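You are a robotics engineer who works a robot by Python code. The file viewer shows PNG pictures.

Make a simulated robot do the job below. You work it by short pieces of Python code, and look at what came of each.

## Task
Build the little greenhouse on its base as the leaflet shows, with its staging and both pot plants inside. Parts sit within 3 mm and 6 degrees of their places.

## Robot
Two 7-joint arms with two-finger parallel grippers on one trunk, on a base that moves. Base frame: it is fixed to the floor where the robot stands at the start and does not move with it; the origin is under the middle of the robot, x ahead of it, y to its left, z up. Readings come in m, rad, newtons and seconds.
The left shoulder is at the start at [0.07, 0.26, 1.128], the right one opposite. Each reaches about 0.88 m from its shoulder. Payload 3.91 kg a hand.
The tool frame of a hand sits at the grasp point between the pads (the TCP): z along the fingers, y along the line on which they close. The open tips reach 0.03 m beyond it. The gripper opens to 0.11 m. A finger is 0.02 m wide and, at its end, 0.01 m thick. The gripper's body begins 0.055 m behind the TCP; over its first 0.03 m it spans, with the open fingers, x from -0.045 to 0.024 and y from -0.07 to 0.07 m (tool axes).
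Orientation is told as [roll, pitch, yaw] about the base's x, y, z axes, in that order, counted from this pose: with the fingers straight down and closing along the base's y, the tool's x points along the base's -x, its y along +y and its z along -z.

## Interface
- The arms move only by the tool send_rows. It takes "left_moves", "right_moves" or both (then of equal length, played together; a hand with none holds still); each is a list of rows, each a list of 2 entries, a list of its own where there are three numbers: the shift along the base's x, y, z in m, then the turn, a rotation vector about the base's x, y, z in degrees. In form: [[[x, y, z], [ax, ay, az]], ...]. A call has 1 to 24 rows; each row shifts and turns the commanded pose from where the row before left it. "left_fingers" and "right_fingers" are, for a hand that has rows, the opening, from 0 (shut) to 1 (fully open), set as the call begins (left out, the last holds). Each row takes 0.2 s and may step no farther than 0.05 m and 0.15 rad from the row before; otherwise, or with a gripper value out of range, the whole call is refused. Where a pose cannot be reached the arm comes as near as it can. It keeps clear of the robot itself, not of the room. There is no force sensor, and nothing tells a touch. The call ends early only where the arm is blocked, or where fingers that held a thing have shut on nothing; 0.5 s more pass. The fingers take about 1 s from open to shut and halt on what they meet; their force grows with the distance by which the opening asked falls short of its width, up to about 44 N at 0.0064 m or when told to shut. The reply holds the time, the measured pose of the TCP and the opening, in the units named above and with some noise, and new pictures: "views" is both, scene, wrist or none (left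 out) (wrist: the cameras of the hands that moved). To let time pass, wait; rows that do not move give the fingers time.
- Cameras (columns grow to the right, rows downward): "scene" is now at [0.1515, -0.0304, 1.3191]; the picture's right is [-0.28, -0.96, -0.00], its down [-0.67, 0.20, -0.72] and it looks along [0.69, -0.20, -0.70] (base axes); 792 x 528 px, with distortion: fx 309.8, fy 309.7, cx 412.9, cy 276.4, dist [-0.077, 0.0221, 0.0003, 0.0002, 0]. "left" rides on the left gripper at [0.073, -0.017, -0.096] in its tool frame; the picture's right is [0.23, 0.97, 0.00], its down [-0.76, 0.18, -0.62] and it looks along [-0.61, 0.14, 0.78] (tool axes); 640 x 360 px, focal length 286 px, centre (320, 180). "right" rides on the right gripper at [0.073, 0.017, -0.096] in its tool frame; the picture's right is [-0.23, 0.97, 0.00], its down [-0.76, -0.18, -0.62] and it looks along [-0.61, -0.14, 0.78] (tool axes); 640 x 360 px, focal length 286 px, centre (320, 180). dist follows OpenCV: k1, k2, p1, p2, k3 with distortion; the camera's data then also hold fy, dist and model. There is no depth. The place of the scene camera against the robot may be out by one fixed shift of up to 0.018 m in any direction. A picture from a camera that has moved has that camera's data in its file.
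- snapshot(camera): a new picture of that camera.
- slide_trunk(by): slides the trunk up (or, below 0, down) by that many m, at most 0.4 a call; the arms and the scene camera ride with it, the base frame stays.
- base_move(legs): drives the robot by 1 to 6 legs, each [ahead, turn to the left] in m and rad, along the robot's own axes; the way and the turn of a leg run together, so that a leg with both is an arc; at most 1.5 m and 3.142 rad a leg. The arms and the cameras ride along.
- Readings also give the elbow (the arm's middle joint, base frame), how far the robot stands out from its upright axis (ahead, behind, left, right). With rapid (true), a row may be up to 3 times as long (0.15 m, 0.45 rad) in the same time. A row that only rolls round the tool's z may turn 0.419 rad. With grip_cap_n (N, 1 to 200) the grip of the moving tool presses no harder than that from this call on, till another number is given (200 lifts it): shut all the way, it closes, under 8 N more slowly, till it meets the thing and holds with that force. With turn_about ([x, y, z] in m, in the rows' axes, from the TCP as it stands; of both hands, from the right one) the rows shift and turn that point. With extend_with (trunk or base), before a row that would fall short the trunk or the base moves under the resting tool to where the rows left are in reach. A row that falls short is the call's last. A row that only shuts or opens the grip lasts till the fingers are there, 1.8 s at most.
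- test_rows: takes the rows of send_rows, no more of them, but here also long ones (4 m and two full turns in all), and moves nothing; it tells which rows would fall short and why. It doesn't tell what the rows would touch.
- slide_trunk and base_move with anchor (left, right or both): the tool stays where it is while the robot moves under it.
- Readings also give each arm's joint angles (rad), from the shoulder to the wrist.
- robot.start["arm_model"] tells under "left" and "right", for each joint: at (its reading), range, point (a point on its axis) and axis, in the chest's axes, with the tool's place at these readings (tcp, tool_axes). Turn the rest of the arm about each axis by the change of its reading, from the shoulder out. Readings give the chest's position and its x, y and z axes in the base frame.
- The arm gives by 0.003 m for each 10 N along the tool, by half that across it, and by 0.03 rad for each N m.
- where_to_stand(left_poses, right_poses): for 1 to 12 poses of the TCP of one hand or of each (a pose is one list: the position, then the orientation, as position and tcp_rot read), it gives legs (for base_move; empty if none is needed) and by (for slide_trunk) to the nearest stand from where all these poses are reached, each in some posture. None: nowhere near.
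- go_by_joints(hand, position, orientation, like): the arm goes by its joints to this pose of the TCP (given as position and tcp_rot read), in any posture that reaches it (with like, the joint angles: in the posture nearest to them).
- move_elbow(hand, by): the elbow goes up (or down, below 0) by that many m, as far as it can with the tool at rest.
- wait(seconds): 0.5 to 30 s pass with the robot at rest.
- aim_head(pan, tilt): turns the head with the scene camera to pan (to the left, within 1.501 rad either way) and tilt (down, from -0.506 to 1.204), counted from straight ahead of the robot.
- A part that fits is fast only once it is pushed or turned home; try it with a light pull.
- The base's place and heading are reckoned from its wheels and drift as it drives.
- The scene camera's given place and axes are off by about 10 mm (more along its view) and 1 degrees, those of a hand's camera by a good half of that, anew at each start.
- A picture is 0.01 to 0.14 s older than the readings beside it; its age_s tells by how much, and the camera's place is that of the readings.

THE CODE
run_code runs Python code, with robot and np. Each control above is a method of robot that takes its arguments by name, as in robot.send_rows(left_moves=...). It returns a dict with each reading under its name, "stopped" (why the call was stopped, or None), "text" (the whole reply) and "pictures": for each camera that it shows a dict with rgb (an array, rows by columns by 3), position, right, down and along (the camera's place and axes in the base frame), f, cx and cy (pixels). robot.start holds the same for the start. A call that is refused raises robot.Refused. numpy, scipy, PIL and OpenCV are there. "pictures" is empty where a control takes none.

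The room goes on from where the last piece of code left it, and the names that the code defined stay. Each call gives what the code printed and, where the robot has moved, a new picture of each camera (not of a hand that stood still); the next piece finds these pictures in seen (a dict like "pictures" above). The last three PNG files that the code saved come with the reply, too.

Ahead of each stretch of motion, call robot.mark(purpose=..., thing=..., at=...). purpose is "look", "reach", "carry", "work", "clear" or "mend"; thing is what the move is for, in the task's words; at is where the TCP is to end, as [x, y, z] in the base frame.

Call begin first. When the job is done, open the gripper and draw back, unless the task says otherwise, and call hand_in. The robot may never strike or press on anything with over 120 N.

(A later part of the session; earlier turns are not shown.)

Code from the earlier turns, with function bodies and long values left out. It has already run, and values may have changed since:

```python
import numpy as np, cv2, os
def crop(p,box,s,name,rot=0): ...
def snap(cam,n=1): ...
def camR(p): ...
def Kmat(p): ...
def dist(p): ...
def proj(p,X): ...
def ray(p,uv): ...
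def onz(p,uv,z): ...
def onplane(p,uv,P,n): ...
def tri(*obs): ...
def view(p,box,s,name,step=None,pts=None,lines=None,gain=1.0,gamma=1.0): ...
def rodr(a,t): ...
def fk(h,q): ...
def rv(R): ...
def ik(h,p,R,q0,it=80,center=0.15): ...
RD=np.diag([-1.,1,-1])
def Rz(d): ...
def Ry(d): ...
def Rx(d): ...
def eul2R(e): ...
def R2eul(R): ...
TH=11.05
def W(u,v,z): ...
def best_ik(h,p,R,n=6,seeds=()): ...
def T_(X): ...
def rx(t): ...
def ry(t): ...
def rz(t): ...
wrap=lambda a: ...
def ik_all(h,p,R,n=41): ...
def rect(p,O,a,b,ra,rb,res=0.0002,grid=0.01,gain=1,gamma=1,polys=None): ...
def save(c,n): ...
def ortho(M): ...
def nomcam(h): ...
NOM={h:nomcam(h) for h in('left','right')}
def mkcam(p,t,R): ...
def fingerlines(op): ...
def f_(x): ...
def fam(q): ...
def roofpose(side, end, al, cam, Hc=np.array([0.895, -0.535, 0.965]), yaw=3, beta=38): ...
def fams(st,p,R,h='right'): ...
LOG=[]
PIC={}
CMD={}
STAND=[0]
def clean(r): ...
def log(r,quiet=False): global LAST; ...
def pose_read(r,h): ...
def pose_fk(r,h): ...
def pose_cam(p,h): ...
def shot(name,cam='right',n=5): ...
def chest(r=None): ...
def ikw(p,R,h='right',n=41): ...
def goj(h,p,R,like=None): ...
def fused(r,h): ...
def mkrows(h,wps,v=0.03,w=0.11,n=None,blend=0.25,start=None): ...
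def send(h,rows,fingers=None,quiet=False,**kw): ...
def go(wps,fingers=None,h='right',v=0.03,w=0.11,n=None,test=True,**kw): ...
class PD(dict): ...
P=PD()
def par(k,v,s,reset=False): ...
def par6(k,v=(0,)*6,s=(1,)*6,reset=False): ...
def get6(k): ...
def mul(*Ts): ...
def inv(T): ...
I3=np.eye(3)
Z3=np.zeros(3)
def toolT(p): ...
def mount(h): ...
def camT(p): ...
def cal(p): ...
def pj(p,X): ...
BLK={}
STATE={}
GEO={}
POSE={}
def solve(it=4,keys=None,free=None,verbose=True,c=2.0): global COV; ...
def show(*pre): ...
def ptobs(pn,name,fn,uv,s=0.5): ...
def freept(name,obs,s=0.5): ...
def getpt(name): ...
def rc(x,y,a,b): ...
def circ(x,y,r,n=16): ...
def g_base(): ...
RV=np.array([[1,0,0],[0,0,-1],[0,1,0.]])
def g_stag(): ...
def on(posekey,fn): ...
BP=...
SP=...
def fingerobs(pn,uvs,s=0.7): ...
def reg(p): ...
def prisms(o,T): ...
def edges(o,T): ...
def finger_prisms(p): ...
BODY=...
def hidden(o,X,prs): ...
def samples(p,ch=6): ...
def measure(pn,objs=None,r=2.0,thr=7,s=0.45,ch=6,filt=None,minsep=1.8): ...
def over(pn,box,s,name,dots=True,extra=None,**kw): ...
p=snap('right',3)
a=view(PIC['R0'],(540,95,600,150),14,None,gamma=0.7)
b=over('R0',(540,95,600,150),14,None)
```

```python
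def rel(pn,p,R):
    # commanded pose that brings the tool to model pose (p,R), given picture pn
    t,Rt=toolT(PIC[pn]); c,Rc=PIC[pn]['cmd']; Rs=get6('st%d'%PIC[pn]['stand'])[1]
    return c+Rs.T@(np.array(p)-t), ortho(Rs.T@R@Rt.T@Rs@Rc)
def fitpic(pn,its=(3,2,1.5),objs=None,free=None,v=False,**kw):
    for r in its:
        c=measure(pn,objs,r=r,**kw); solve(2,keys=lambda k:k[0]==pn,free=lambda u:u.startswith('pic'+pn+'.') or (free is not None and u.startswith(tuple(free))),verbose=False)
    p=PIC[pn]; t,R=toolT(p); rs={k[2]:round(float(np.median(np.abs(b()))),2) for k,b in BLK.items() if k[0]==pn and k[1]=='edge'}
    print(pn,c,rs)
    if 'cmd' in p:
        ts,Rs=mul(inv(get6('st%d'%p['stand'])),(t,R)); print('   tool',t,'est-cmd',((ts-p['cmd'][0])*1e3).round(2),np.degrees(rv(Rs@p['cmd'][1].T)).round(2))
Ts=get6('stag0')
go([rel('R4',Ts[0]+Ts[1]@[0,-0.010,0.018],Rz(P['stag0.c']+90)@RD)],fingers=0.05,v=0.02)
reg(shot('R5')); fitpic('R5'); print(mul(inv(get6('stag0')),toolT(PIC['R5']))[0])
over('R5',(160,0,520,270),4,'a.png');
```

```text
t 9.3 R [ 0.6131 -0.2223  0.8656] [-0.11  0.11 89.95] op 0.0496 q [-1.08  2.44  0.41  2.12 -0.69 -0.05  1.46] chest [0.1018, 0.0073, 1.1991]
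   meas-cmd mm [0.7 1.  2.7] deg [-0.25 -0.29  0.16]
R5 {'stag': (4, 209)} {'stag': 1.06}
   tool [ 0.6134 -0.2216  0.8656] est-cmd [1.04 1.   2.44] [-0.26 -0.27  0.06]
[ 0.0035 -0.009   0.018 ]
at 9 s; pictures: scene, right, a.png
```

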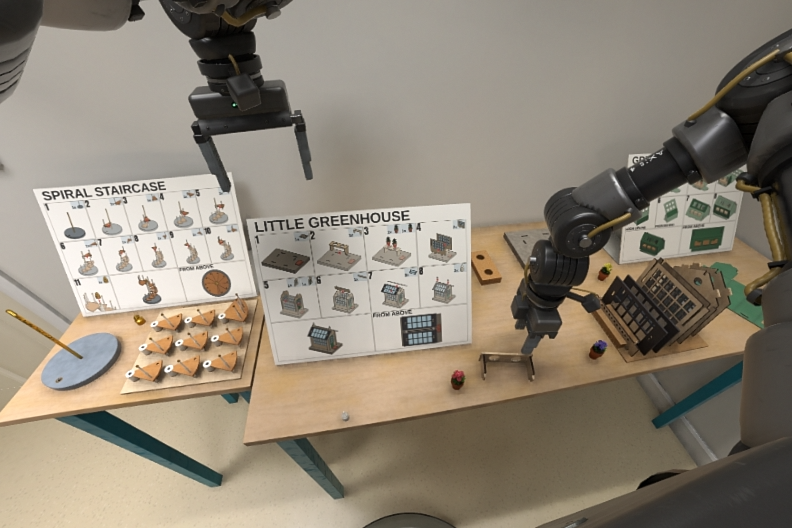

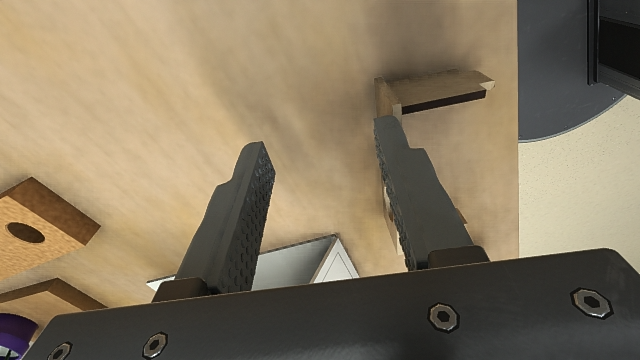

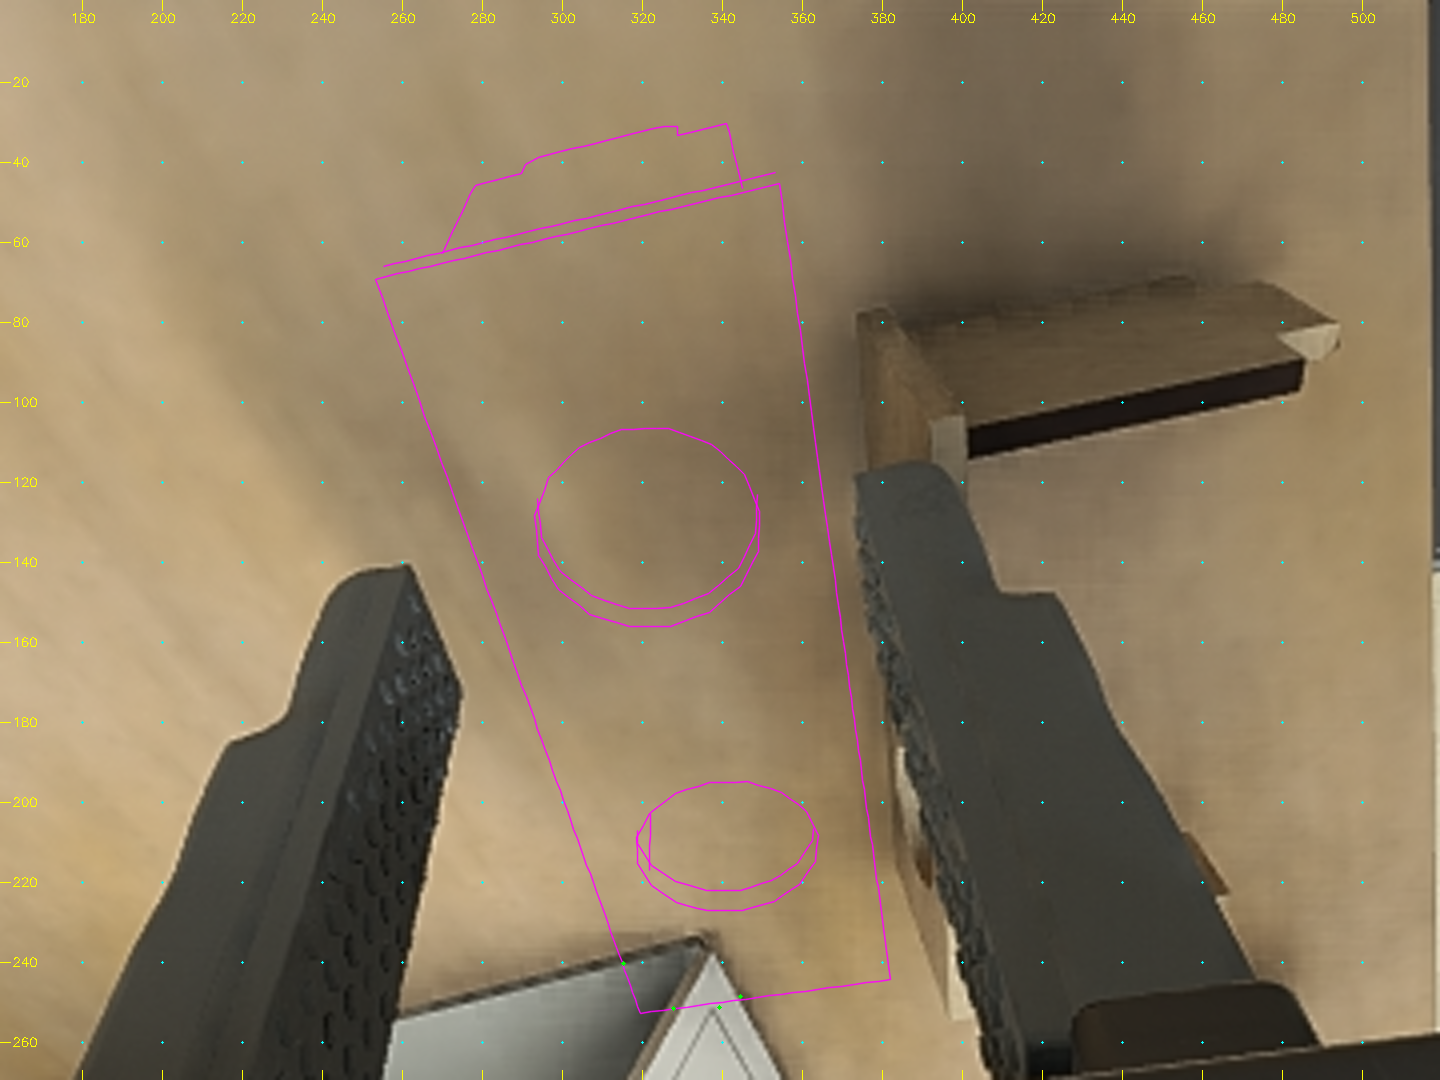

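```python
BLK.pop(('R5','edge','stag'))
reg(shot('C5','scene'))
print(LAST['right_joint angles'],LOG[-2]['right_joint angles'])
a=view(PIC['R5'],(365,55,505,130),10,'a.png',gamma=0.6)
view(PIC['R5'],(0,150,400,300),3.5,'b.png',pts=pj(PIC['R5'],np.array([getpt(k) for k in('h1','h2','h3','lf')])))
view(PIC['C5'],(470,330,550,390),12,'c.png',gamma=0.7);
```

```text
[-1.077, 2.435, 0.407, 2.115, -0.686, -0.049, 1.461] [-0.909, 2.428, 0.41, 2.189, -0.756, 0.049, 1.504]
at 9 s; pictures: a.png, b.png, c.png
```

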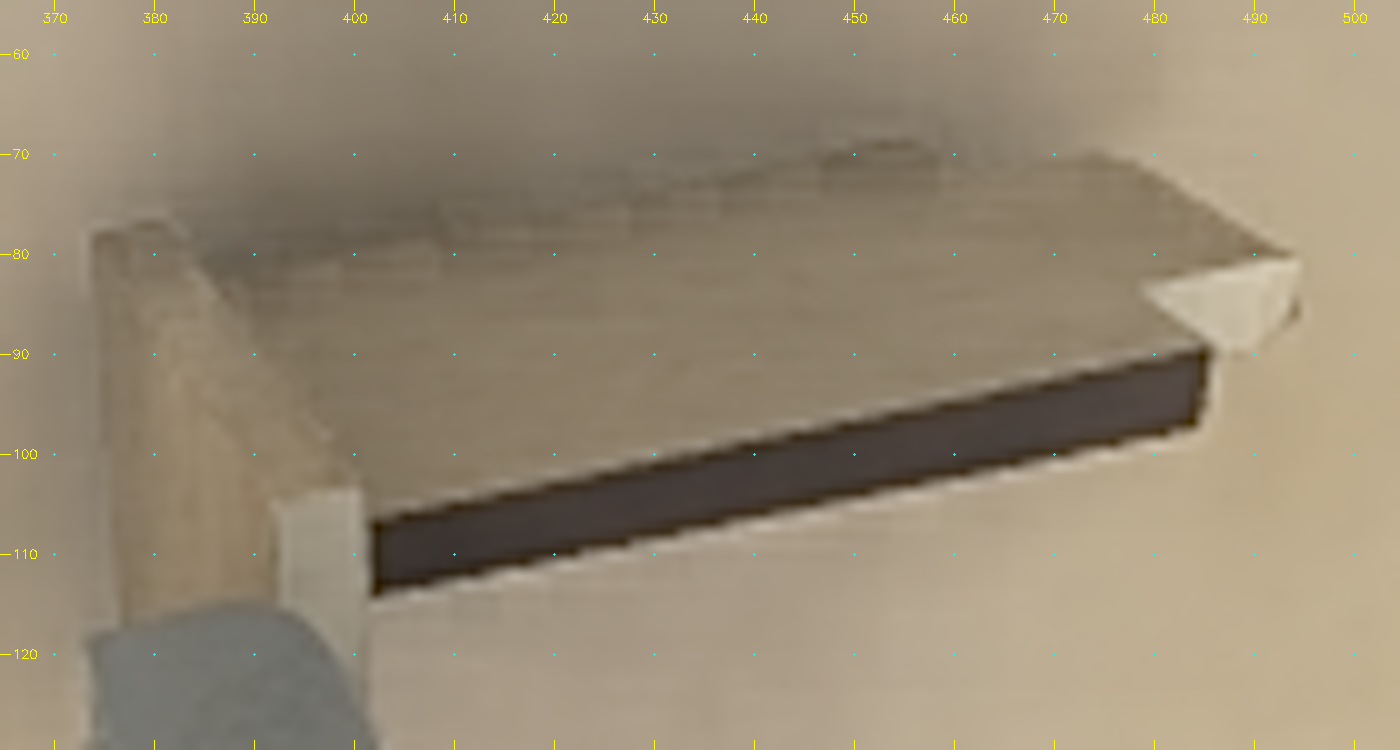

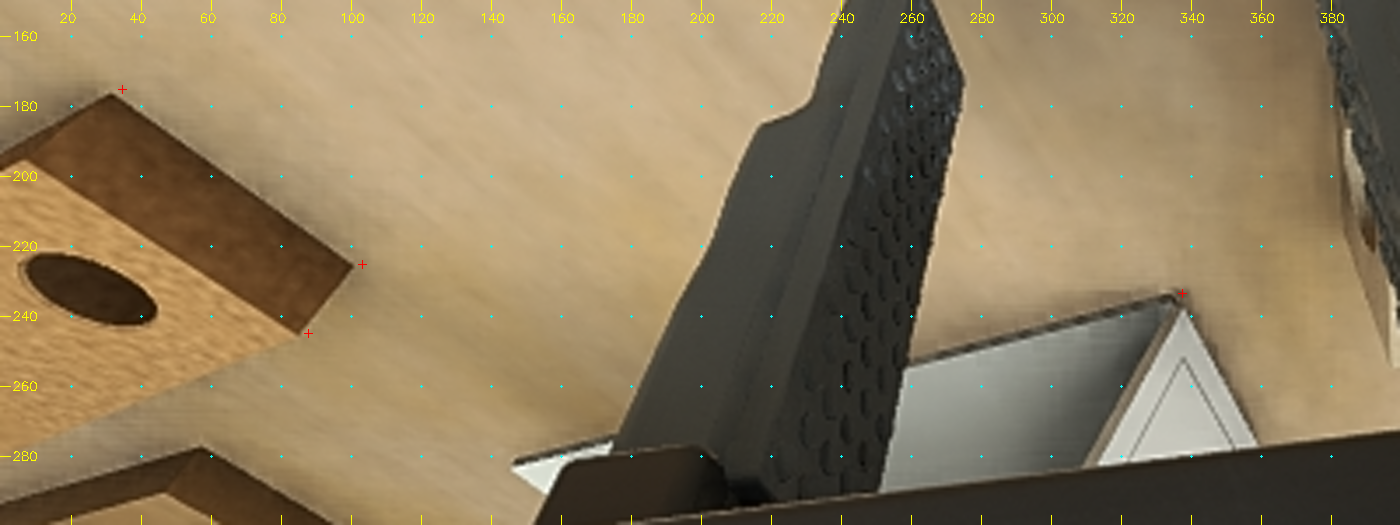

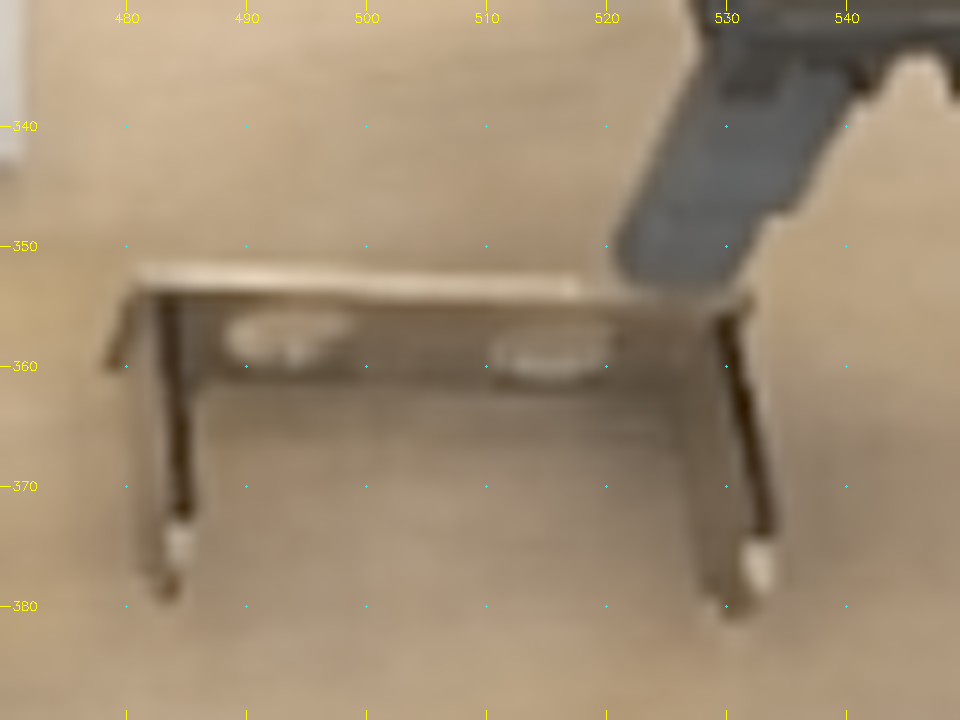

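```python
for k,uv in dict(h1=(31.3,176.3),h2=(100.7,225.3),h3=(85.5,245.4),lf=(335,233.5)).items(): ptobs('R5',k,lambda p,k=k:getpt(k),uv,0.7)
fingerobs('R5',{(1,1):(372.9,118.2),(-1,1):(262,140.4),(-1,-1):(275,172.5)})
def g_stag():
    t=P['S.t']; lw,h,tw,th=P['S.lw'],P['S.h'],P['S.tw'],P['S.th']
    leg=np.array([[-lw,-t],[-lw,-h],[-tw,-h],[-tw,-h-th+3],[-tw+1.2,-h-th],[tw-1.2,-h-th],[tw,-h-th+3],[tw,-h],[lw,-h],[lw,-t]])
    return [([rc(0,0,P['S.hw'],P['S.hl']),circ(0,P['S.hy'],P['S.hr']),circ(0,-P['S.hy'],P['S.hr'])],t,(np.array([0,0,-t/2]),I3))]+[([leg],t,(np.array([0,s*P['S.ly'],0]),RV)) for s in(-1,1)]
GEO['stag']=g_stag
par6('stag1',(585,-200,817,0,-4,0),(30,30,20,0.2,1,10)); POSE['stag1']=lambda p:mul(get6('stag1'),(Z3,Ry(90)))
STATE['stag']='stag1'; PIC['R5']['state']['stag']='stag1'; PIC['C5']['state']['stag']='stag1'
for k,(f,uv) in dict(a=(lambda:[-P['S.hw'],-P['S.hl'],0],(392,104.8)),b=(lambda:[P['S.hw'],-P['S.hl'],0],(373.5,77.8)),c=(lambda:[-P['S.lw'],-P['S.ly']-P['S.t']/2,-P['S.h']],(485.6,89.3)),d=(lambda:[-P['S.lw'],P['S.ly']+P['S.t']/2,-P['S.h']],(467,223)),e=(lambda:[-P['S.hw'],P['S.hl'],0],(397,254.3)),f=(lambda:[-P['S.tw'],-P['S.ly']-P['S.t']/2,-P['S.h']],(478.5,83.4)),g=(lambda:[-P['S.tw']+1.2,-P['S.ly'],-P['S.h']-P['S.th']],(494.3,83))).items(): ptobs('R5','s'+k,on('stag1',f),uv,0.7)
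BLK[('c','stag1foot')]=lambda:np.array([(P['stag1.z']-P['S.hw']*0.997-0.3-P['base.z']+P['B.t'])/0.3])
solve(3,c=20)
notab=lambda X:X[:,2]>-P['S.h']-3
for it in range(2):
    for pn in('R0','R1','R2','R3','R4','R5'): measure(pn,['stag'],filt=notab)
    solve(2)
show('camright','fright','base','B.','stag0','stag1','S.','F.','picR5')
over('R5',(340,50,520,270),5,'a.png')
print(toolT(PIC['R5'])[0])
T1=POSE['stag1'](None)
def legrip(leg,ang):
    # tool pose in staging frame: lean 'ang' from vertical, coming from -x
    a=np.radians(ang); z=np.array([np.sin(a),0,-np.cos(a)]); x=np.array([np.cos(a),0,np.sin(a)])
    up=np.array([-18,0,-4.])-x*3.5; c=up-x*10; low=c-x*10; s=(low[2]+38.5)/np.cos(a); tip=c+z*s+[0,leg*48,0]
    return (tip-30*z)*1e-3,np.array([x,np.cross(z,x),z]).T,tip
for ang in(45,50,55,60):
    g=legrip(-1,ang); Tg=mul(T1,g[:2]); print(ang,g[2],Tg[0],'cam',mul(Tg,NOM['right'])[0]); 
    for x in ikw(*Tg)[:40]:
        if x[1][1]>1.57: print('    ',x); break
    Tp=mul(get6('base'),(np.array([0.02,0,0.042]),I3),g[:2])
    for st in((0.24,0.0,30,1.2),(0.2,-0.02,30,1.2),(0.2,-0.02,20,1.2),(0.1,-0.02,6,1.2)): print('   ',st,fams(st,T_(Tp[0]),Rz(-TH)@Tp[1]))
```

```text
solve n 703 med 0.19 >3: 5 step 0.372
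solve n 705 med 0.17 >3: 4 step 0.345
solve n 738 med 0.18 >3: 3 step 0.079
camright .x=-0.01(0.44) .y=-4.51(0.41) .z=9.96(0.95) .a=-0.03(0.10) .b=-0.10(0.14) .c=-0.34(0.12)
fright =1.00(0.00)
base .x=954.96(1.75) .y=-367.83(1.23) .z=815.00(1.42) .a=0.02(0.05) .b=0.00(0.05) .c=10.77(0.19)
B. hw=75.33(0.44) yl=90.24(0.44) yr=104.67(0.60) t=17.35(0.26) sx=48.25(0.31) sy=35.95(0.27) sl=10.66(0.21) sw=2.14(0.12) gx=19.81(0.37) gy=48.12(0.24) gl=8.33(0.41)
stag0 .x=610.09(0.55) .y=-212.48(0.72) .z=847.56(1.25) .a=-0.01(0.09) .b=-0.00(0.09) .c=-0.25(0.18)
stag1 .x=580.08(0.68) .y=-181.36(0.93) .z=815.78(1.38) .a=-0.03(0.16) .b=-3.83(0.34) .c=-1.25(0.22)
S. hw=17.96(0.10) hl=53.08(0.27) lw=15.14(0.13) h=41.88(0.33) tw=8.48(0.33) th=8.04(0.34) ly=48.12(0.24) hy=23.06(0.13) hr=11.43(0.08) t=3.89(0.10)
F. w=9.54(0.14) z=29.98(0.30) y=0.84(0.25) x0=0.02(0.29) y0=0.04(0.29)
picR5 .x=-0.00(0.53) .y=0.37(0.57) .z=-0.14(0.57) .a=-0.03(0.09) .b=-0.01(0.09) .c=-0.01(0.09)
[ 0.6121 -0.2215  0.8655]
45 [ -9.663  -48.     -31.4289] [ 0.5668 -0.2291  0.8459] cam [ 0.6845 -0.2486  0.8702]
    (0.24, 0.0, 30, 1.2) {'A-d': '0.78 e[ 0.62 -0.52  1.25]', 'B+d': '0.51 e[ 0.66 -0.49  1.25]'}
    (0.2, -0.02, 30, 1.2) {'A-d': '0.80 e[ 0.56 -0.55  1.24]', 'B+d': '0.52 e[ 0.44 -0.53  1.  ]'}
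    (0.2, -0.02, 20, 1.2) {'A-d': '0.93 e[ 0.5  -0.59  1.2 ]', 'B+d': '0.72 e[ 0.43 -0.58  1.05]'}
    (0.1, -0.02, 6, 1.2) {'B-u': '0.78 e[ 0.45 -0.54  1.12]', 'B-d': '0.72 e[ 0.45 -0.54  1.09]', 'B+d': '0.71 e[ 0.49 -0.38  0.99]'}
50 [ -7.0161 -48.     -30.8396] [ 0.5655 -0.229   0.845 ] cam [ 0.6807 -0.2485  0.8794]
    (0.24, 0.0, 30, 1.2) {'A-d': '0.74 e[ 0.61 -0.52  1.24]', 'B+d': '0.52 e[ 0.44 -0.5   0.98]'}
    (0.2, -0.02, 30, 1.2) {'A-d': '0.83 e[ 0.58 -0.54  1.23]', 'B+d': '0.59 e[ 0.43 -0.52  0.98]'}
    (0.2, -0.02, 20, 1.2) {'A-d': '0.95 e[ 0.5  -0.59  1.19]', 'B+d': '0.74 e[ 0.42 -0.56  1.01]'}
    (0.1, -0.02, 6, 1.2) {'B-u': '0.83 e[ 0.44 -0.55  1.11]', 'B-d': '0.80 e[ 0.43 -0.55  1.08]', 'B+d': '0.71 e[ 0.55 -0.38  1.1 ]'}
55 [ -3.9641 -48.     -30.3085] [ 0.5641 -0.229   0.8434] cam [ 0.6758 -0.2484  0.8878]
    (0.24, 0.0, 30, 1.2) {'A-d': '0.60 e[ 0.61 -0.52  1.22]', 'B+d': '0.55 e[ 0.43 -0.49  0.96]'}
    (0.2, -0.02, 30, 1.2) {'A-d': '0.74 e[ 0.58 -0.54  1.22]', 'B+d': '0.61 e[ 0.42 -0.51  0.97]'}
    (0.2, -0.02, 20, 1.2) {'A-d': '0.89 e[ 0.5  -0.59  1.18]', 'B+d': '0.79 e[ 0.41 -0.55  0.99]'}
    (0.1, -0.02, 6, 1.2) {'B-u': '0.86 e[ 0.43 -0.55  1.1 ]', 'B-d': '0.84 e[ 0.42 -0.55  1.08]', 'B+d': '0.67 e[ 0.49 -0.37  0.98]'}
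60 [ -0.2442 -48.     -29.8397] [ 0.5625 -0.229   0.841 ] cam [ 0.6699 -0.2483  0.895 ]
    (0.24, 0.0, 30, 1.2) {'B+d': '0.58 e[ 0.43 -0.48  0.95]', 'A-d': '0.45 e[ 0.62 -0.52  1.2 ]', 'A-u': '0.21 e[ 0.42 -0.55  1.07]', 'B+u': '0.08 e[ 0.42 -0.55  1.07]'}
    (0.2, -0.02, 30, 1.2) {'B+d': '0.63 e[ 0.41 -0.5   0.95]', 'A-d': '0.61 e[ 0.57 -0.54  1.2 ]'}
    (0.2, -0.02, 20, 1.2) {'B+d': '0.76 e[ 0.4  -0.54  0.97]', 'B-d': '0.51 e[ 0.5  -0.59  1.17]', 'A-d': '0.12 e[ 0.4  -0.52  0.95]'}
    (0.1, -0.02, 6, 1.2) {'B-u': '0.85 e[ 0.43 -0.55  1.09]', 'B-d': '0.84 e[ 0.41 -0.55  1.05]', 'B+d': '0.66 e[ 0.49 -0.37  0.98]'}
at 9 s; pictures: a.png
```

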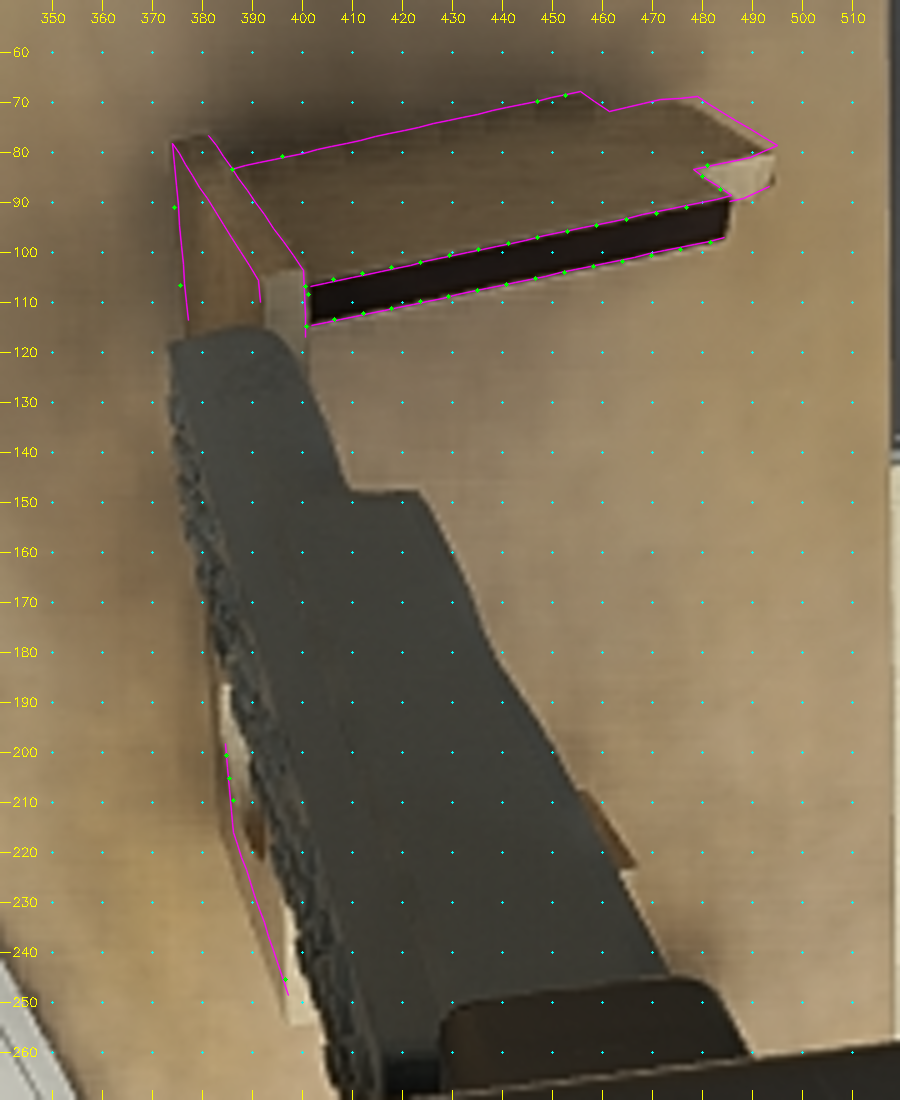

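```python
def ikst(st,p,R,h='right',n=41):
    # st: world x,y,heading deg,trunk z
    c=np.array([st[0],st[1],st[3]]); C=Rz(st[2]); return [(mg,q,C@e+c) for mg,q,e in ik_all(h,C.T@(np.array(p)-c),C.T@R,n)]
g=legrip(-1,52); Tg=mul(T1,g[:2])
print([ (round(x[0],2),x[1]) for x in ikw(*Tg)[:3]])
for st in [(0.102,0.006,h,z) for h in(27,34,41,48) for z in(1.12,1.2)]+[(0.15,0.03,41,1.2),(0.2,0.04,41,1.2)]:
    o=[]
    for dz in(0,0.08):
        s=[x for x in ikst(st,Tg[0]+[0,0,dz],Tg[1]) if x[1][1]>1.57]; o.append((round(s[0][0],2),s[0][1].round(2)) if s else None)
    print(st,o)
print(tri((cal('R4'),(572,76)),(cal('R5'),(588,84))), onz(cal('R4'),(572,76),0.25),onz(cal('R5'),(597,82),0.25))
print(onz(PIC['C2'],[(335,498),(343,495),(222,484)],0), T_(onz(PIC['C2'],[(335,498),(343,495),(222,484)],0)))
view(PIC['C2'],(180,400,480,528),4,'a.png');
```

```text
[(np.float64(0.28), array([ 1.6972,  0.81  , -2.2837,  1.7646, -1.16  ,  0.534 , -0.3886])), (np.float64(0.26), array([ 1.6891, -0.1369,  2.2605,  1.7739,  1.0875,  0.5558,  0.3599])), (np.float64(0.25), array([ 1.7199, -0.1136,  2.3184,  1.7827,  1.015 ,  0.5757,  0.3381]))]
(0.102, 0.006, 27, 1.12) [(np.float64(0.29), array([-0.87,  2.27,  0.17,  2.05, -0.8 ,  0.65, -0.23])), (np.float64(0.37), array([-0.65,  2.2 ,  0.29,  2.1 , -1.09,  0.79, -0.26]))]
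(0.102, 0.006, 27, 1.2) [(np.float64(0.04), array([-1.11,  2.46, -0.02,  1.95, -0.36,  0.57, -0.16])), (np.float64(0.29), array([-0.87,  2.27,  0.17,  2.05, -0.8 ,  0.65, -0.23]))]
(0.102, 0.006, 34, 1.12) [(np.float64(0.4), array([-0.67,  2.02,  0.08,  2.12, -1.02,  0.57, -0.28])), (np.float64(0.33), array([-0.36,  2.1 , -0.04,  2.18, -1.09,  0.75, -0.27]))]
(0.102, 0.006, 34, 1.2) [(np.float64(0.14), array([-1.01,  2.19, -0.02,  2.01, -0.58,  0.49, -0.25])), (np.float64(0.4), array([-0.67,  2.02,  0.08,  2.12, -1.02,  0.57, -0.28]))]
(0.102, 0.006, 41, 1.12) [(np.float64(0.34), array([-0.2 ,  1.9 , -0.39,  2.17, -1.09,  0.53, -0.33])), (np.float64(0.28), array([ 0.04,  2.04, -0.44,  2.24, -1.16,  0.72, -0.32]))]
(0.102, 0.006, 41, 1.2) [(np.float64(0.45), array([-0.7 ,  1.79, -0.06,  2.04, -1.02,  0.39, -0.38])), (np.float64(0.34), array([-0.2 ,  1.9 , -0.39,  2.17, -1.09,  0.53, -0.33]))]
(0.102, 0.006, 48, 1.12) [(np.float64(0.31), array([ 0.35,  1.93, -1.  ,  2.2 , -1.09,  0.5 , -0.39])), (np.float64(0.25), array([ 0.38,  2.11, -0.86,  2.27, -1.16,  0.69, -0.39]))]
(0.102, 0.006, 48, 1.2) [(np.float64(0.44), array([ 0.27,  1.76, -1.08,  2.07, -1.02,  0.36, -0.44])), (np.float64(0.31), array([ 0.35,  1.93, -1.  ,  2.2 , -1.09,  0.5 , -0.39]))]
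(0.15, 0.03, 41, 1.2) [(np.float64(0.34), array([ 0.01,  1.7 , -0.75,  2.17, -1.09,  0.28, -0.38])), (np.float64(0.2), array([-0.61,  2.35, -0.75,  2.31, -0.22,  0.44, -0.32]))]
(0.2, 0.04, 41, 1.2) [(np.float64(0.2), array([-0.94,  2.17, -0.6 ,  2.31, -0.15,  0.16, -0.35])), (np.float64(0.07), array([-0.75,  2.41, -0.89,  2.44,  0.  ,  0.28, -0.4 ]))]
(array([0.0182, 0.0994, 0.2531]), [array([ 0.3, -0.3]), array([-0.3,  0.3])]) [0.0163 0.1017 0.25  ] [-0.0045  0.0997  0.25  ]
[[0.4722 0.3221 0.    ]
 [0.483  0.2932 0.    ]
 [0.501  0.778  0.    ]] [[0.5252 0.2256 0.    ]
 [0.5303 0.1952 0.    ]
 [0.6408 0.6675 0.    ]]
at 9 s; pictures: a.png
```

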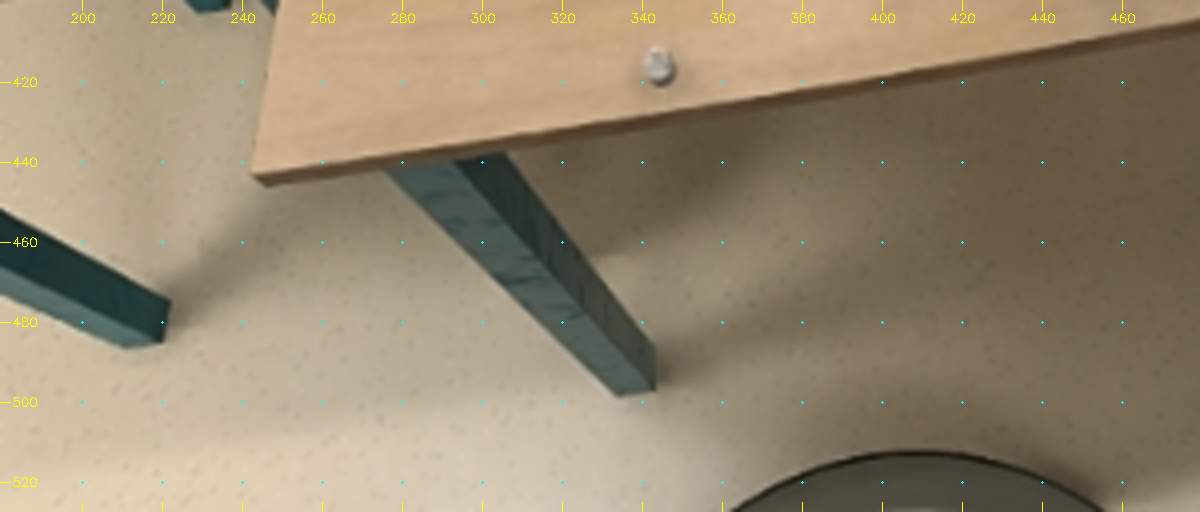

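```python
for k,uv in dict(nl=(423,210.2),nlb=(423,214.8),nrb=(476.7,199.3),nr=(477.3,195),fl=(399.8,187.7),snl=(434,201),snr=(454.2,195.5),sfl=(419,186.8),sfr=(438,182.2),gl=(420.3,191.7),gr=(445.7,185)).items(): ptobs('C0','b'+k,on('base',BP[k]),uv)
for k,uv in dict(fl=(399.5,265.3),fr=(444.3,255.7),nr=(449.5,265.7),nl=(403.5,275.3),hl=(414.2,267),hr=(434.2,263)).items(): ptobs('C0','s'+k,on('stag0',SP[k]),uv)
for k,uv in dict(rk1=(522.5,269.7),rk2=(584,244),rk3=(478.6,229.5),h1=(402.5,229.2),h2=(385.5,234.8),h3=(385,229.8),lf=(382,284.5)).items(): ptobs('C0',k,lambda p,k=k:getpt(k),uv,0.7)
solve(3,c=10); solve(1)
for pn in('C1','C2','C0'): fitpic(pn,(2.5,1.5))
solve(2); show('camscene','camright','base','st0')
print(T_(onz(cal('C2'),[(334,498.5),(343.5,497)],0)),T_(onz(cal('C0'),[(296,497),(304,492)],0)))
print('edge',T_(onz(cal('C2'),[(242,443),(480,406.5)],0.798)))
for d in(0.05,0.09,0.14):
  for h in(36,42):
    for z in(1.14,1.2,1.28,1.36):
      st=(0.102+d*0.955,0.006+d*0.296,h,z); o=[]
      for dz in(0,0.06):
        s=[x for x in ikst(st,Tg[0]-Tg[1][:,2]*dz,Tg[1]) if x[1][1]>1.57]; o.append((round(s[0][0],2),s[0][1].round(2)) if s else None)
      print(d,h,z,o)
```

```text
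solve n 786 med 0.19 >3: 3 step 0.067
solve n 786 med 0.2 >3: 3 step 2.179
C1 {'base': (31, 65), 'stag': (13, 98)} {'base': 0.13, 'stag': 0.19}
C2 {'base': (43, 74), 'stag': (13, 101)} {'base': 0.15, 'stag': 0.26}
C0 {'base': (33, 67), 'stag': (15, 101)} {'base': 0.14, 'stag': 0.09}
solve n 934 med 0.17 >3: 3 step 0.093
camscene .x=11.16(2.56) .y=7.06(1.99) .z=-3.61(3.75) .a=-1.06(0.17) .b=0.50(0.22) .c=-0.28(0.20)
camright .x=0.00(0.44) .y=-4.48(0.41) .z=9.98(0.94) .a=-0.02(0.09) .b=-0.11(0.13) .c=-0.32(0.12)
base .x=954.82(1.67) .y=-368.03(1.20) .z=815.14(1.37) .a=0.02(0.05) .b=0.01(0.05) .c=10.75(0.18)
st0 .x=0.62(1.32) .y=0.73(1.63) .z=0.06(0.29) .a=-0.01(0.03) .b=0.00(0.03) .c=-0.24(0.11)
[[0.4855 0.2089 0.    ]
 [0.4846 0.1734 0.    ]] [[0.4852 0.2079 0.    ]
 [0.4876 0.1779 0.    ]]
edge [[ 0.4583  0.2294  0.798 ]
 [ 0.4504 -0.2103  0.798 ]]
0.05 36 1.14 [(np.float64(0.25), array([-0.41,  1.8 , -0.12,  2.27, -1.16,  0.42, -0.26])), (np.float64(0.31), array([-0.32,  1.98, -0.19,  2.21, -1.09,  0.6 , -0.3 ]))]
0.05 36 1.2 [(np.float64(0.28), array([-0.87,  1.95, -0.04,  2.17, -0.8 ,  0.33, -0.29])), (np.float64(0.38), array([-0.62,  1.92, -0.05,  2.13, -1.02,  0.47, -0.33]))]
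0.05 36 1.28 [None, (np.float64(0.08), array([-1.07,  2.09, -0.03,  2.01, -0.58,  0.41, -0.31]))]
0.05 36 1.36 [None, None]
0.05 42 1.14 [(np.float64(0.22), array([ 0.5 ,  1.78, -1.03,  2.3 , -1.23,  0.39, -0.31])), (np.float64(0.27), array([ 0.15,  1.94, -0.66,  2.24, -1.16,  0.57, -0.35]))]
0.05 42 1.2 [(np.float64(0.33), array([ 0.1 ,  1.69, -0.84,  2.19, -1.09,  0.27, -0.36])), (np.float64(0.35), array([-0.04,  1.83, -0.62,  2.17, -1.09,  0.44, -0.38]))]
0.05 42 1.28 [None, (np.float64(0.45), array([-0.69,  1.7 , -0.13,  2.02, -1.02,  0.32, -0.44]))]
0.05 42 1.36 [None, None]
0.09 36 1.14 [(np.float64(0.14), array([-0.8 ,  2.4 , -0.6 ,  2.37, -0.15,  0.31, -0.27])), (np.float64(0.18), array([-0.49,  2.35, -0.56,  2.33, -0.44,  0.52, -0.27]))]
0.09 36 1.2 [(np.float64(0.25), array([-0.71,  1.65,  0.04,  2.27, -1.16,  0.21, -0.29])), (np.float64(0.26), array([-0.34,  1.78, -0.23,  2.25, -1.16,  0.39, -0.3 ]))]
0.09 36 1.28 [None, (np.float64(0.13), array([-1.02,  1.94, -0.  ,  2.11, -0.72,  0.29, -0.34]))]
0.09 36 1.36 [None, None]
0.09 42 1.14 [(np.float64(0.12), array([-0.8 ,  2.36, -0.83,  2.39,  0.  ,  0.27, -0.36])), (np.float64(0.16), array([-0.5 ,  2.4 , -0.86,  2.36, -0.22,  0.48, -0.35]))]
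0.09 42 1.2 [(np.float64(0.23), array([ 1.32,  1.73, -1.98,  2.29, -1.23,  0.18, -0.35])), (np.float64(0.23), array([ 0.63,  1.78, -1.19,  2.28, -1.23,  0.36, -0.35]))]
0.09 42 1.28 [None, (np.float64(0.39), array([-0.06,  1.66, -0.79,  2.12, -1.02,  0.23, -0.42]))]
0.09 42 1.36 [(np.float64(0.02), array([ 2.94,  1.85,  2.43,  1.83, -1.09,  0.01, -0.61])), None]
0.14 36 1.14 [(np.float64(0.03), array([-0.89,  2.42, -0.73,  2.49,  0.  ,  0.15, -0.37])), (np.float64(0.06), array([-0.62,  2.48, -0.78,  2.46, -0.15,  0.38, -0.35]))]
0.14 36 1.2 [(np.float64(0.14), array([-1.01,  2.19, -0.46,  2.38, -0.22,  0.07, -0.32])), (np.float64(0.13), array([-0.91,  2.43, -0.68,  2.38,  0.  ,  0.26, -0.33]))]
0.14 36 1.28 [None, (np.float64(0.26), array([-0.89,  1.72, -0.02,  2.22, -0.94,  0.15, -0.35]))]
0.14 36 1.36 [(np.float64(0.01), array([ 2.95,  1.93,  2.5 ,  1.9 , -1.23, -0.11, -0.59])), None]
0.14 42 1.14 [(np.float64(0.02), array([-0.8 ,  2.28, -0.92,  2.5 ,  0.  ,  0.11, -0.47])), (np.float64(0.04), array([-0.64,  2.45, -1.03,  2.47,  0.  ,  0.33, -0.47]))]
0.14 42 1.2 [(np.float64(0.13), array([-0.99,  2.13, -0.68,  2.39, -0.07,  0.03, -0.41])), (np.float64(0.12), array([-0.82,  2.31, -0.86,  2.4 ,  0.  ,  0.22, -0.42]))]
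0.14 42 1.28 [(np.float64(0.32), array([-0.38,  1.58, -0.77,  2.19, -0.8 , -0.02, -0.44])), (np.float64(0.28), array([ 1.49,  1.73, -2.27,  2.23, -1.16,  0.1 , -0.43]))]
0.14 42 1.36 [(np.float64(0.15), array([ 2.8 ,  1.82,  2.42,  1.93, -0.94, -0.06, -0.59])), (np.float64(0.1), array([ 2.8 ,  1.67,  2.47,  2.02, -0.94,  0.04, -0.52]))]
at 9 s; pictures: none, as the robot has not moved
```

```python
robot.mark(purpose='mend',thing='staging',at=Tg[0].round(3).tolist())
p,R=CMD['right']
rows,e=mkrows('right',[(p+[0,0,0.015],R)],n=3)
rows+=mkrows('right',[(p+[0,-0.01,0.075],Rz(130)@RD)],start=e,w=0.14)[0]
send('right',rows); reg(shot('R6'))
STAND[0]=2
r=log(robot.base_move(legs=[[0,0.36]],anchor='right')); print(r['text'])
CMD['right']=fused(r,'right')
reg(shot('R7')); reg(shot('C7','scene'));
```

```text
t 11.7 R [ 0.6112 -0.2325  0.9388] [  0.    -0.11 130.  ] op 0.05 q [-0.83  2.41  0.35  2.2  -0.74  0.09  0.78] chest [0.1023, 0.0072, 1.199]
   meas-cmd mm [-1.4  0.6  0.8] deg [ 0.11  0.06 -0.03]
t 15.6 R [ 0.6068 -0.2367  0.9381] [ -0.17  -0.17 129.77] op 0.05 q [ 0.01  2.   -0.48  2.42 -0.94 -0.04  0.69] chest [0.1021, 0.0068, 1.1991]
t: 15.6
left_position: [0.5582, 0.4157, 1.1872]
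left_tcp_rot: [0.002, 0.001, 0.656]
left_opening: 0.11
left_joint angles: [2.206, -0.283, -2.424, 0.733, -1.44, 1.152, 2.374]
left_elbow: [0.313, 0.3387, 1.3925]
right_position: [0.6068, -0.2367, 0.9381]
right_tcp_rot: [-0.003, -0.003, 2.265]
right_opening: 0.05
right_joint angles: [0.007, 1.995, -0.476, 2.419, -0.944, -0.038, 0.693]
right_elbow: [0.5471, -0.4201, 1.3419]
trunk travel left (down, up): [-0.71, 0.23]
robot x, y, heading: [0.1009, 0.0034, 0.656]
stands out: [0.666, 0.284, 0.33, 0.693]
chest position: [0.1021, 0.0068, 1.1991]
chest axes: [[0.7929, 0.6094, -0.0001], [-0.6094, 0.7929, 0.0005], [0.0004, -0.0003, 1.0]]
head pan, tilt: [-0.288, 0.773]
at 16 s; pictures: scene, right, left
```

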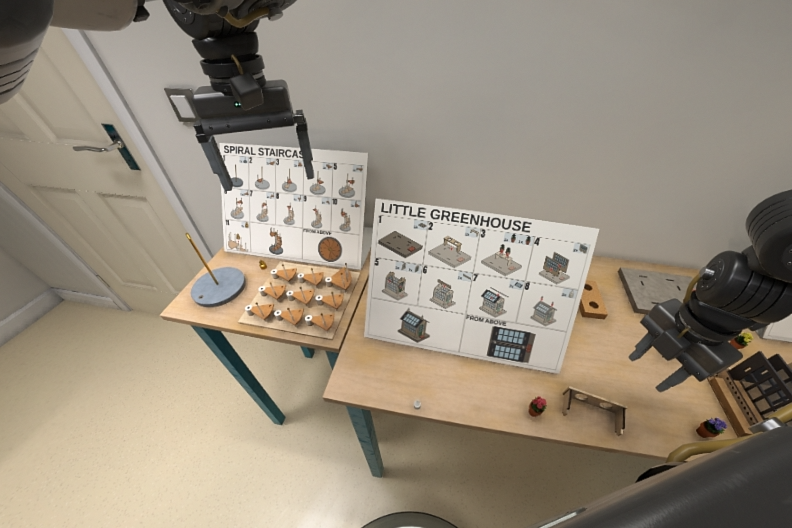

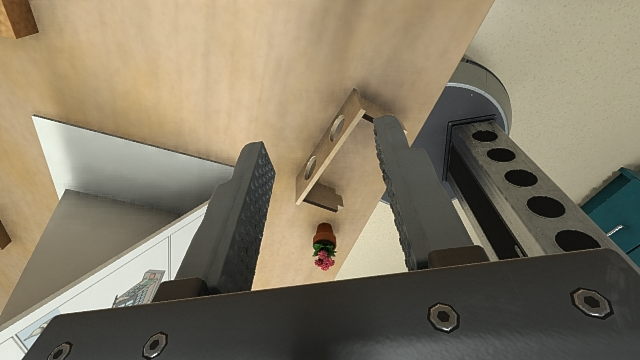

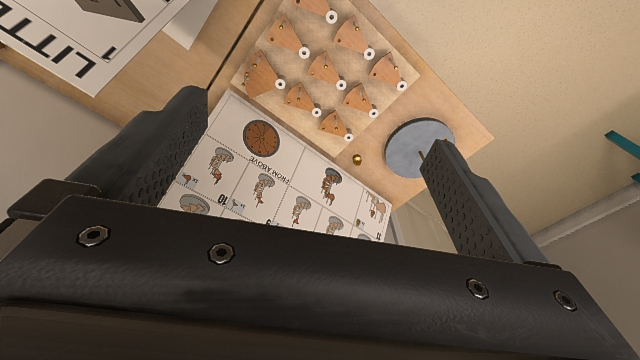

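```python
fitpic('R6',(4,2,1.5),filt=notab); fitpic('R7',(8,4,2,1.5),free=['st2'],filt=notab); show('st2')
a=over('R6',(270,70,430,230),5,None); b=over('R7',(270,70,430,230),5,None); save(np.hstack([a,b]),'a.png')
Tg=mul(POSE['stag1'](None),legrip(-1,52)[:2])
go([rel('R7',Tg[0]+[-0.003,0,0.05],Tg[1])],fingers=0.034,w=0.12)
reg(shot('R8')); fitpic('R8',(6,3,2,1.5),free=['st2'],filt=notab)
over('R8',(150,0,520,300),3.5,'b.png');
```

```text
R6 {'stag': (124, 148)} {'stag': 0.41}
   tool [ 0.6102 -0.2313  0.9384] est-cmd [-2.19  1.32  0.3 ] [0.23 0.14 0.33]
R7 {'stag': (122, 144)} {'stag': 0.32}
   tool [ 0.609  -0.2341  0.938 ] est-cmd [-0.47 -0.58 -0.24] [0.06 0.15 0.02]
st2 .x=-1.89(0.94) .y=-6.03(1.64) .z=-0.03(0.28) .a=0.01(0.03) .b=0.01(0.03) .c=0.82(0.13)
t 18.1 R [ 0.5598 -0.2325  0.895 ] [  0.06 -34.03 177.85] op 0.034 q [-0.58  1.85 -0.    2.12 -1.11  0.48 -0.32] chest [0.1019, 0.0068, 1.1991]
   meas-cmd mm [-0.3 -1.3 -0. ] deg [-0.12  0.09  0.1 ]
R8 {'stag': (187, 246)} {'stag': 0.23}
   tool [ 0.5628 -0.2293  0.8933] est-cmd [-0.63 -1.62 -0.94] [0.01 0.45 0.09]
at 18 s; pictures: scene, right, a.png, b.png
```

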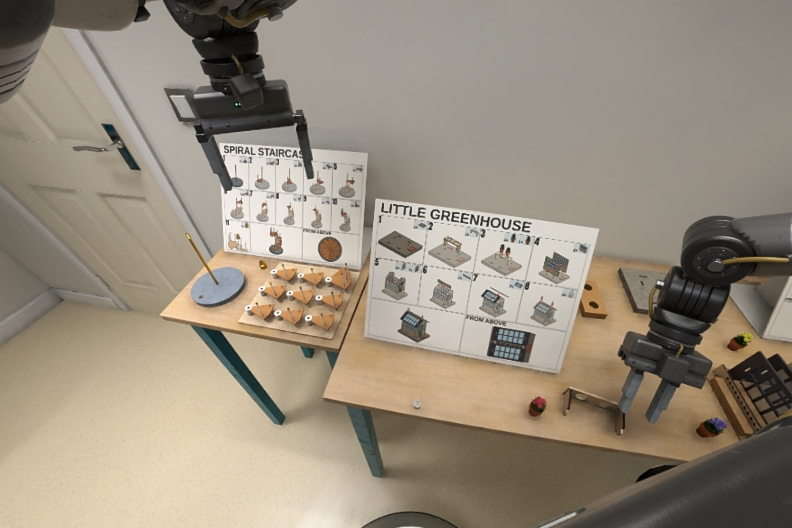

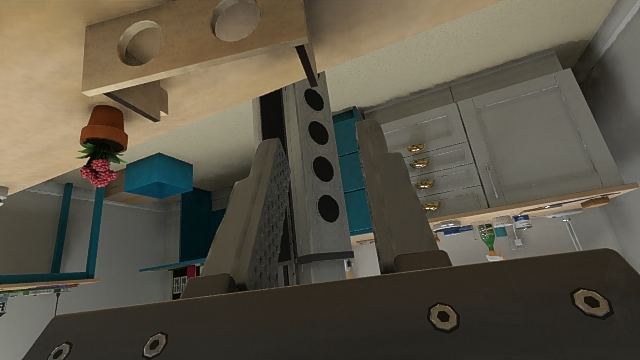

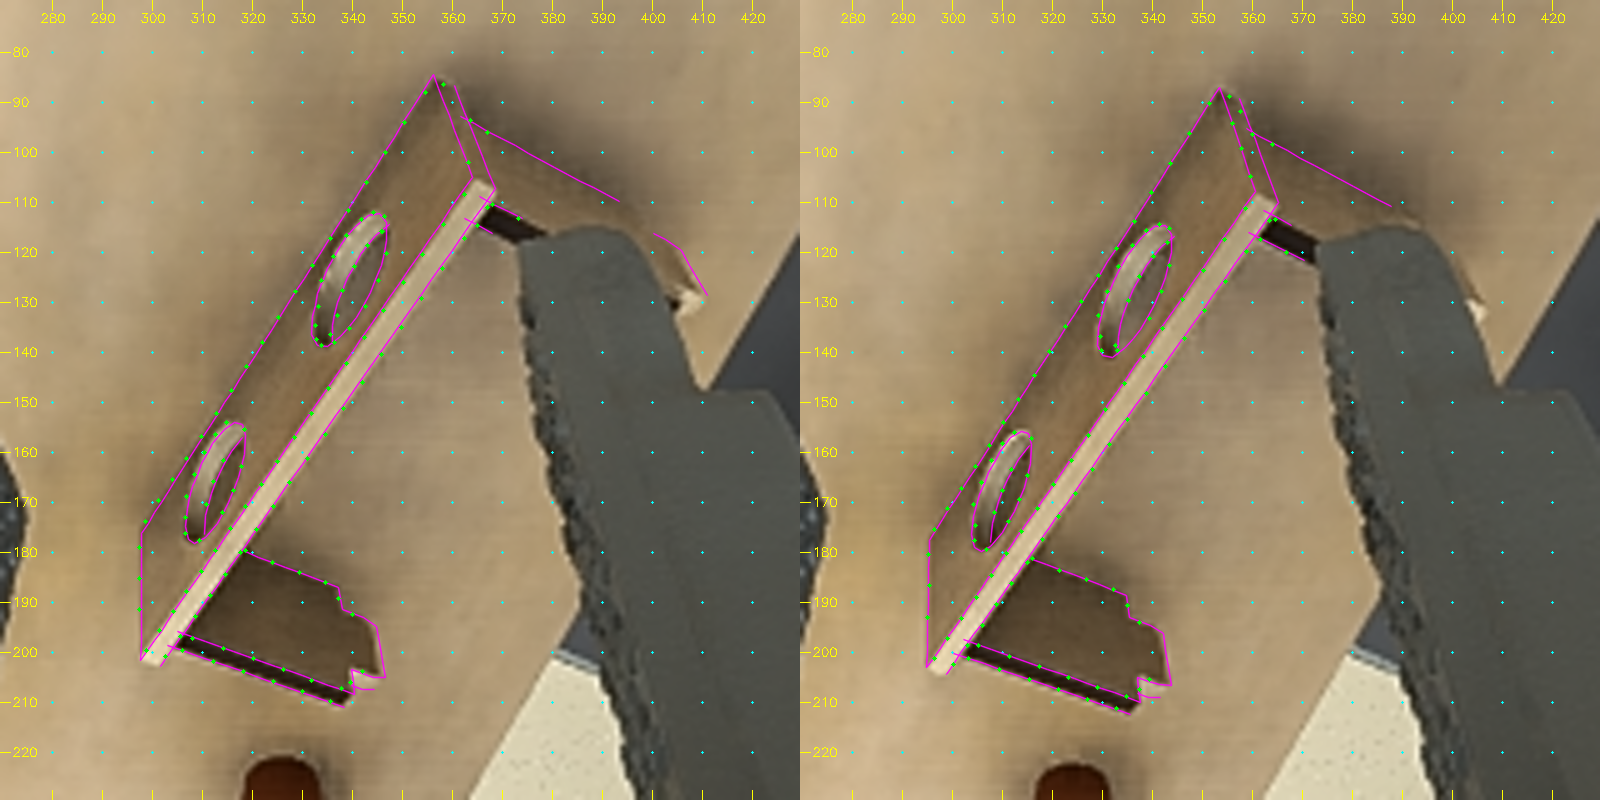

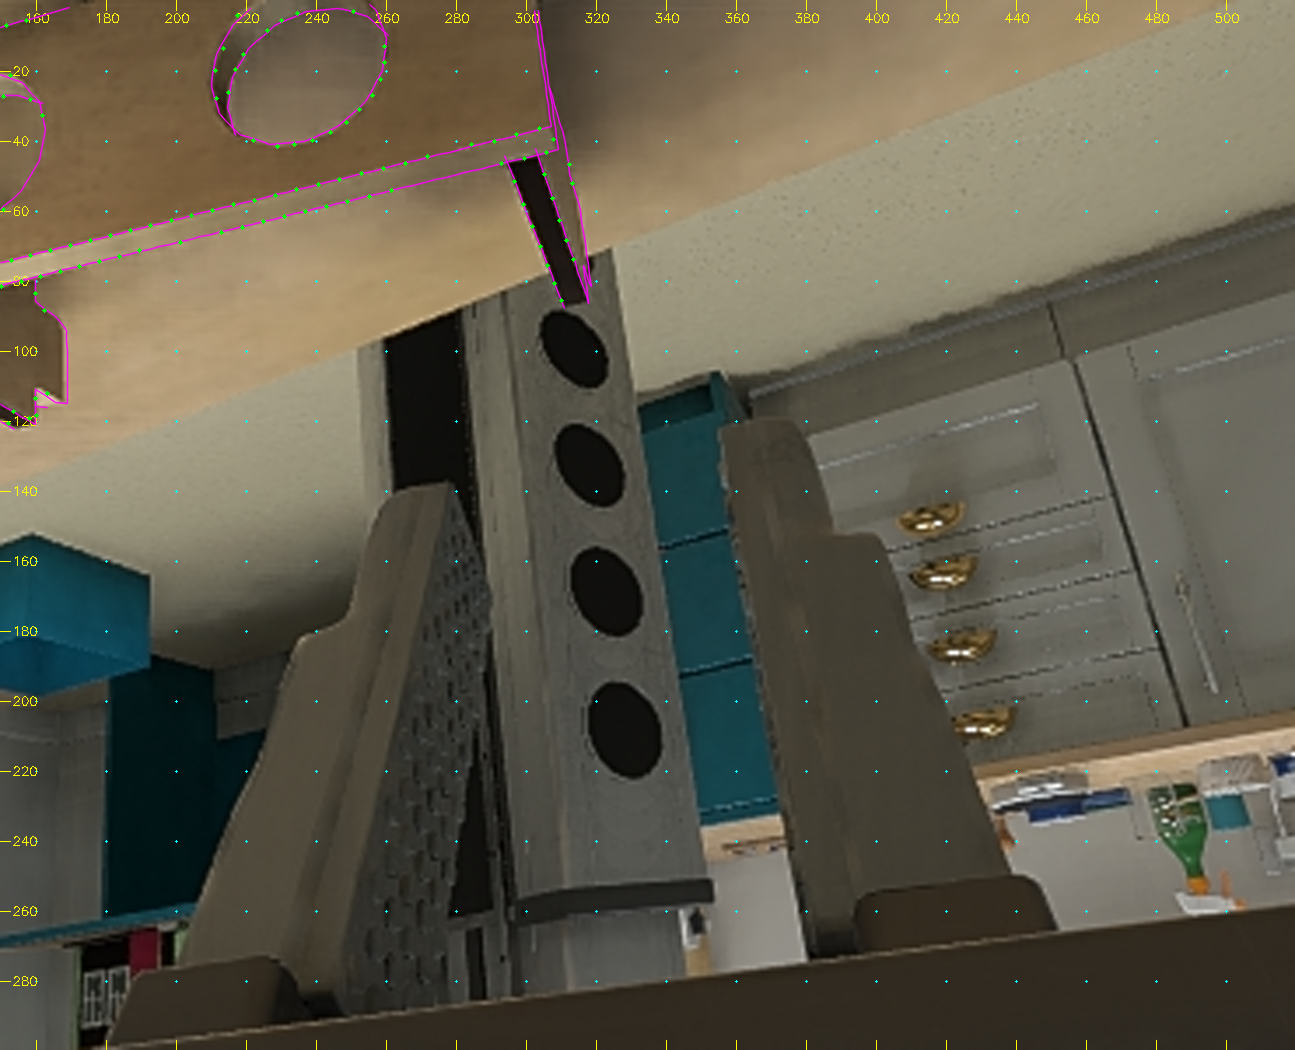

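```python
fingerobs('R8',{(1,1):(355.3,121.6),(-1,1):(277.4,137.2),(-1,-1):(289.3,169.8)})
solve(3); show('camright','stag1','S.','F.','st2')
Tg=mul(POSE['stag1'](None),legrip(-1,52)[:2])
go([rel('R8',Tg[0]+[-0.001,0,0.011],Tg[1])],v=0.007)
reg(shot('R9')); fitpic('R9',(6,3,2,1.5),filt=notab); print((toolT(PIC['R9'])[0]-Tg[0])*1e3)
over('R9',(40,40,440,300),3.5,'b.png');
```

```text
solve n 1373 med 0.17 >3: 4 step 0.442
camright .x=-0.00(0.41) .y=-4.58(0.38) .z=8.95(0.72) .a=-0.10(0.08) .b=-0.14(0.12) .c=-0.37(0.10)
stag1 .x=580.81(0.56) .y=-182.31(0.66) .z=817.27(0.93) .a=-0.11(0.12) .b=-4.51(0.15) .c=-1.88(0.17)
S. hw=17.87(0.09) hl=52.84(0.23) lw=15.06(0.09) h=41.70(0.22) tw=8.10(0.18) th=8.09(0.32) ly=47.98(0.21) hy=23.08(0.11) hr=11.52(0.06) t=3.92(0.05)
F. w=9.61(0.12) z=29.95(0.30) y=1.07(0.18) x0=0.05(0.28) y0=-0.06(0.27)
st2 .x=-0.31(0.97) .y=-1.65(1.62) .z=-0.07(0.28) .a=0.01(0.03) .b=0.01(0.03) .c=0.37(0.14)
t 19.7 R [ 0.5638 -0.2329  0.8581] [  0.   -33.75 177.85] op 0.034 q [-0.81  1.87  0.09  2.05 -1.    0.42 -0.34] chest [0.1021, 0.0069, 1.1991]
   meas-cmd mm [ 1.3 -1.9  0.3] deg [0.01 0.35 0.18]
R9 {'stag': (226, 306)} {'stag': 0.17}
   tool [ 0.5646 -0.2309  0.8571] est-cmd [ 0.42 -2.4  -0.26] [-0.04  0.41  0.01]
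[-0.1759 -1.1638 11.3196]
at 20 s; pictures: scene, right, b.png
```

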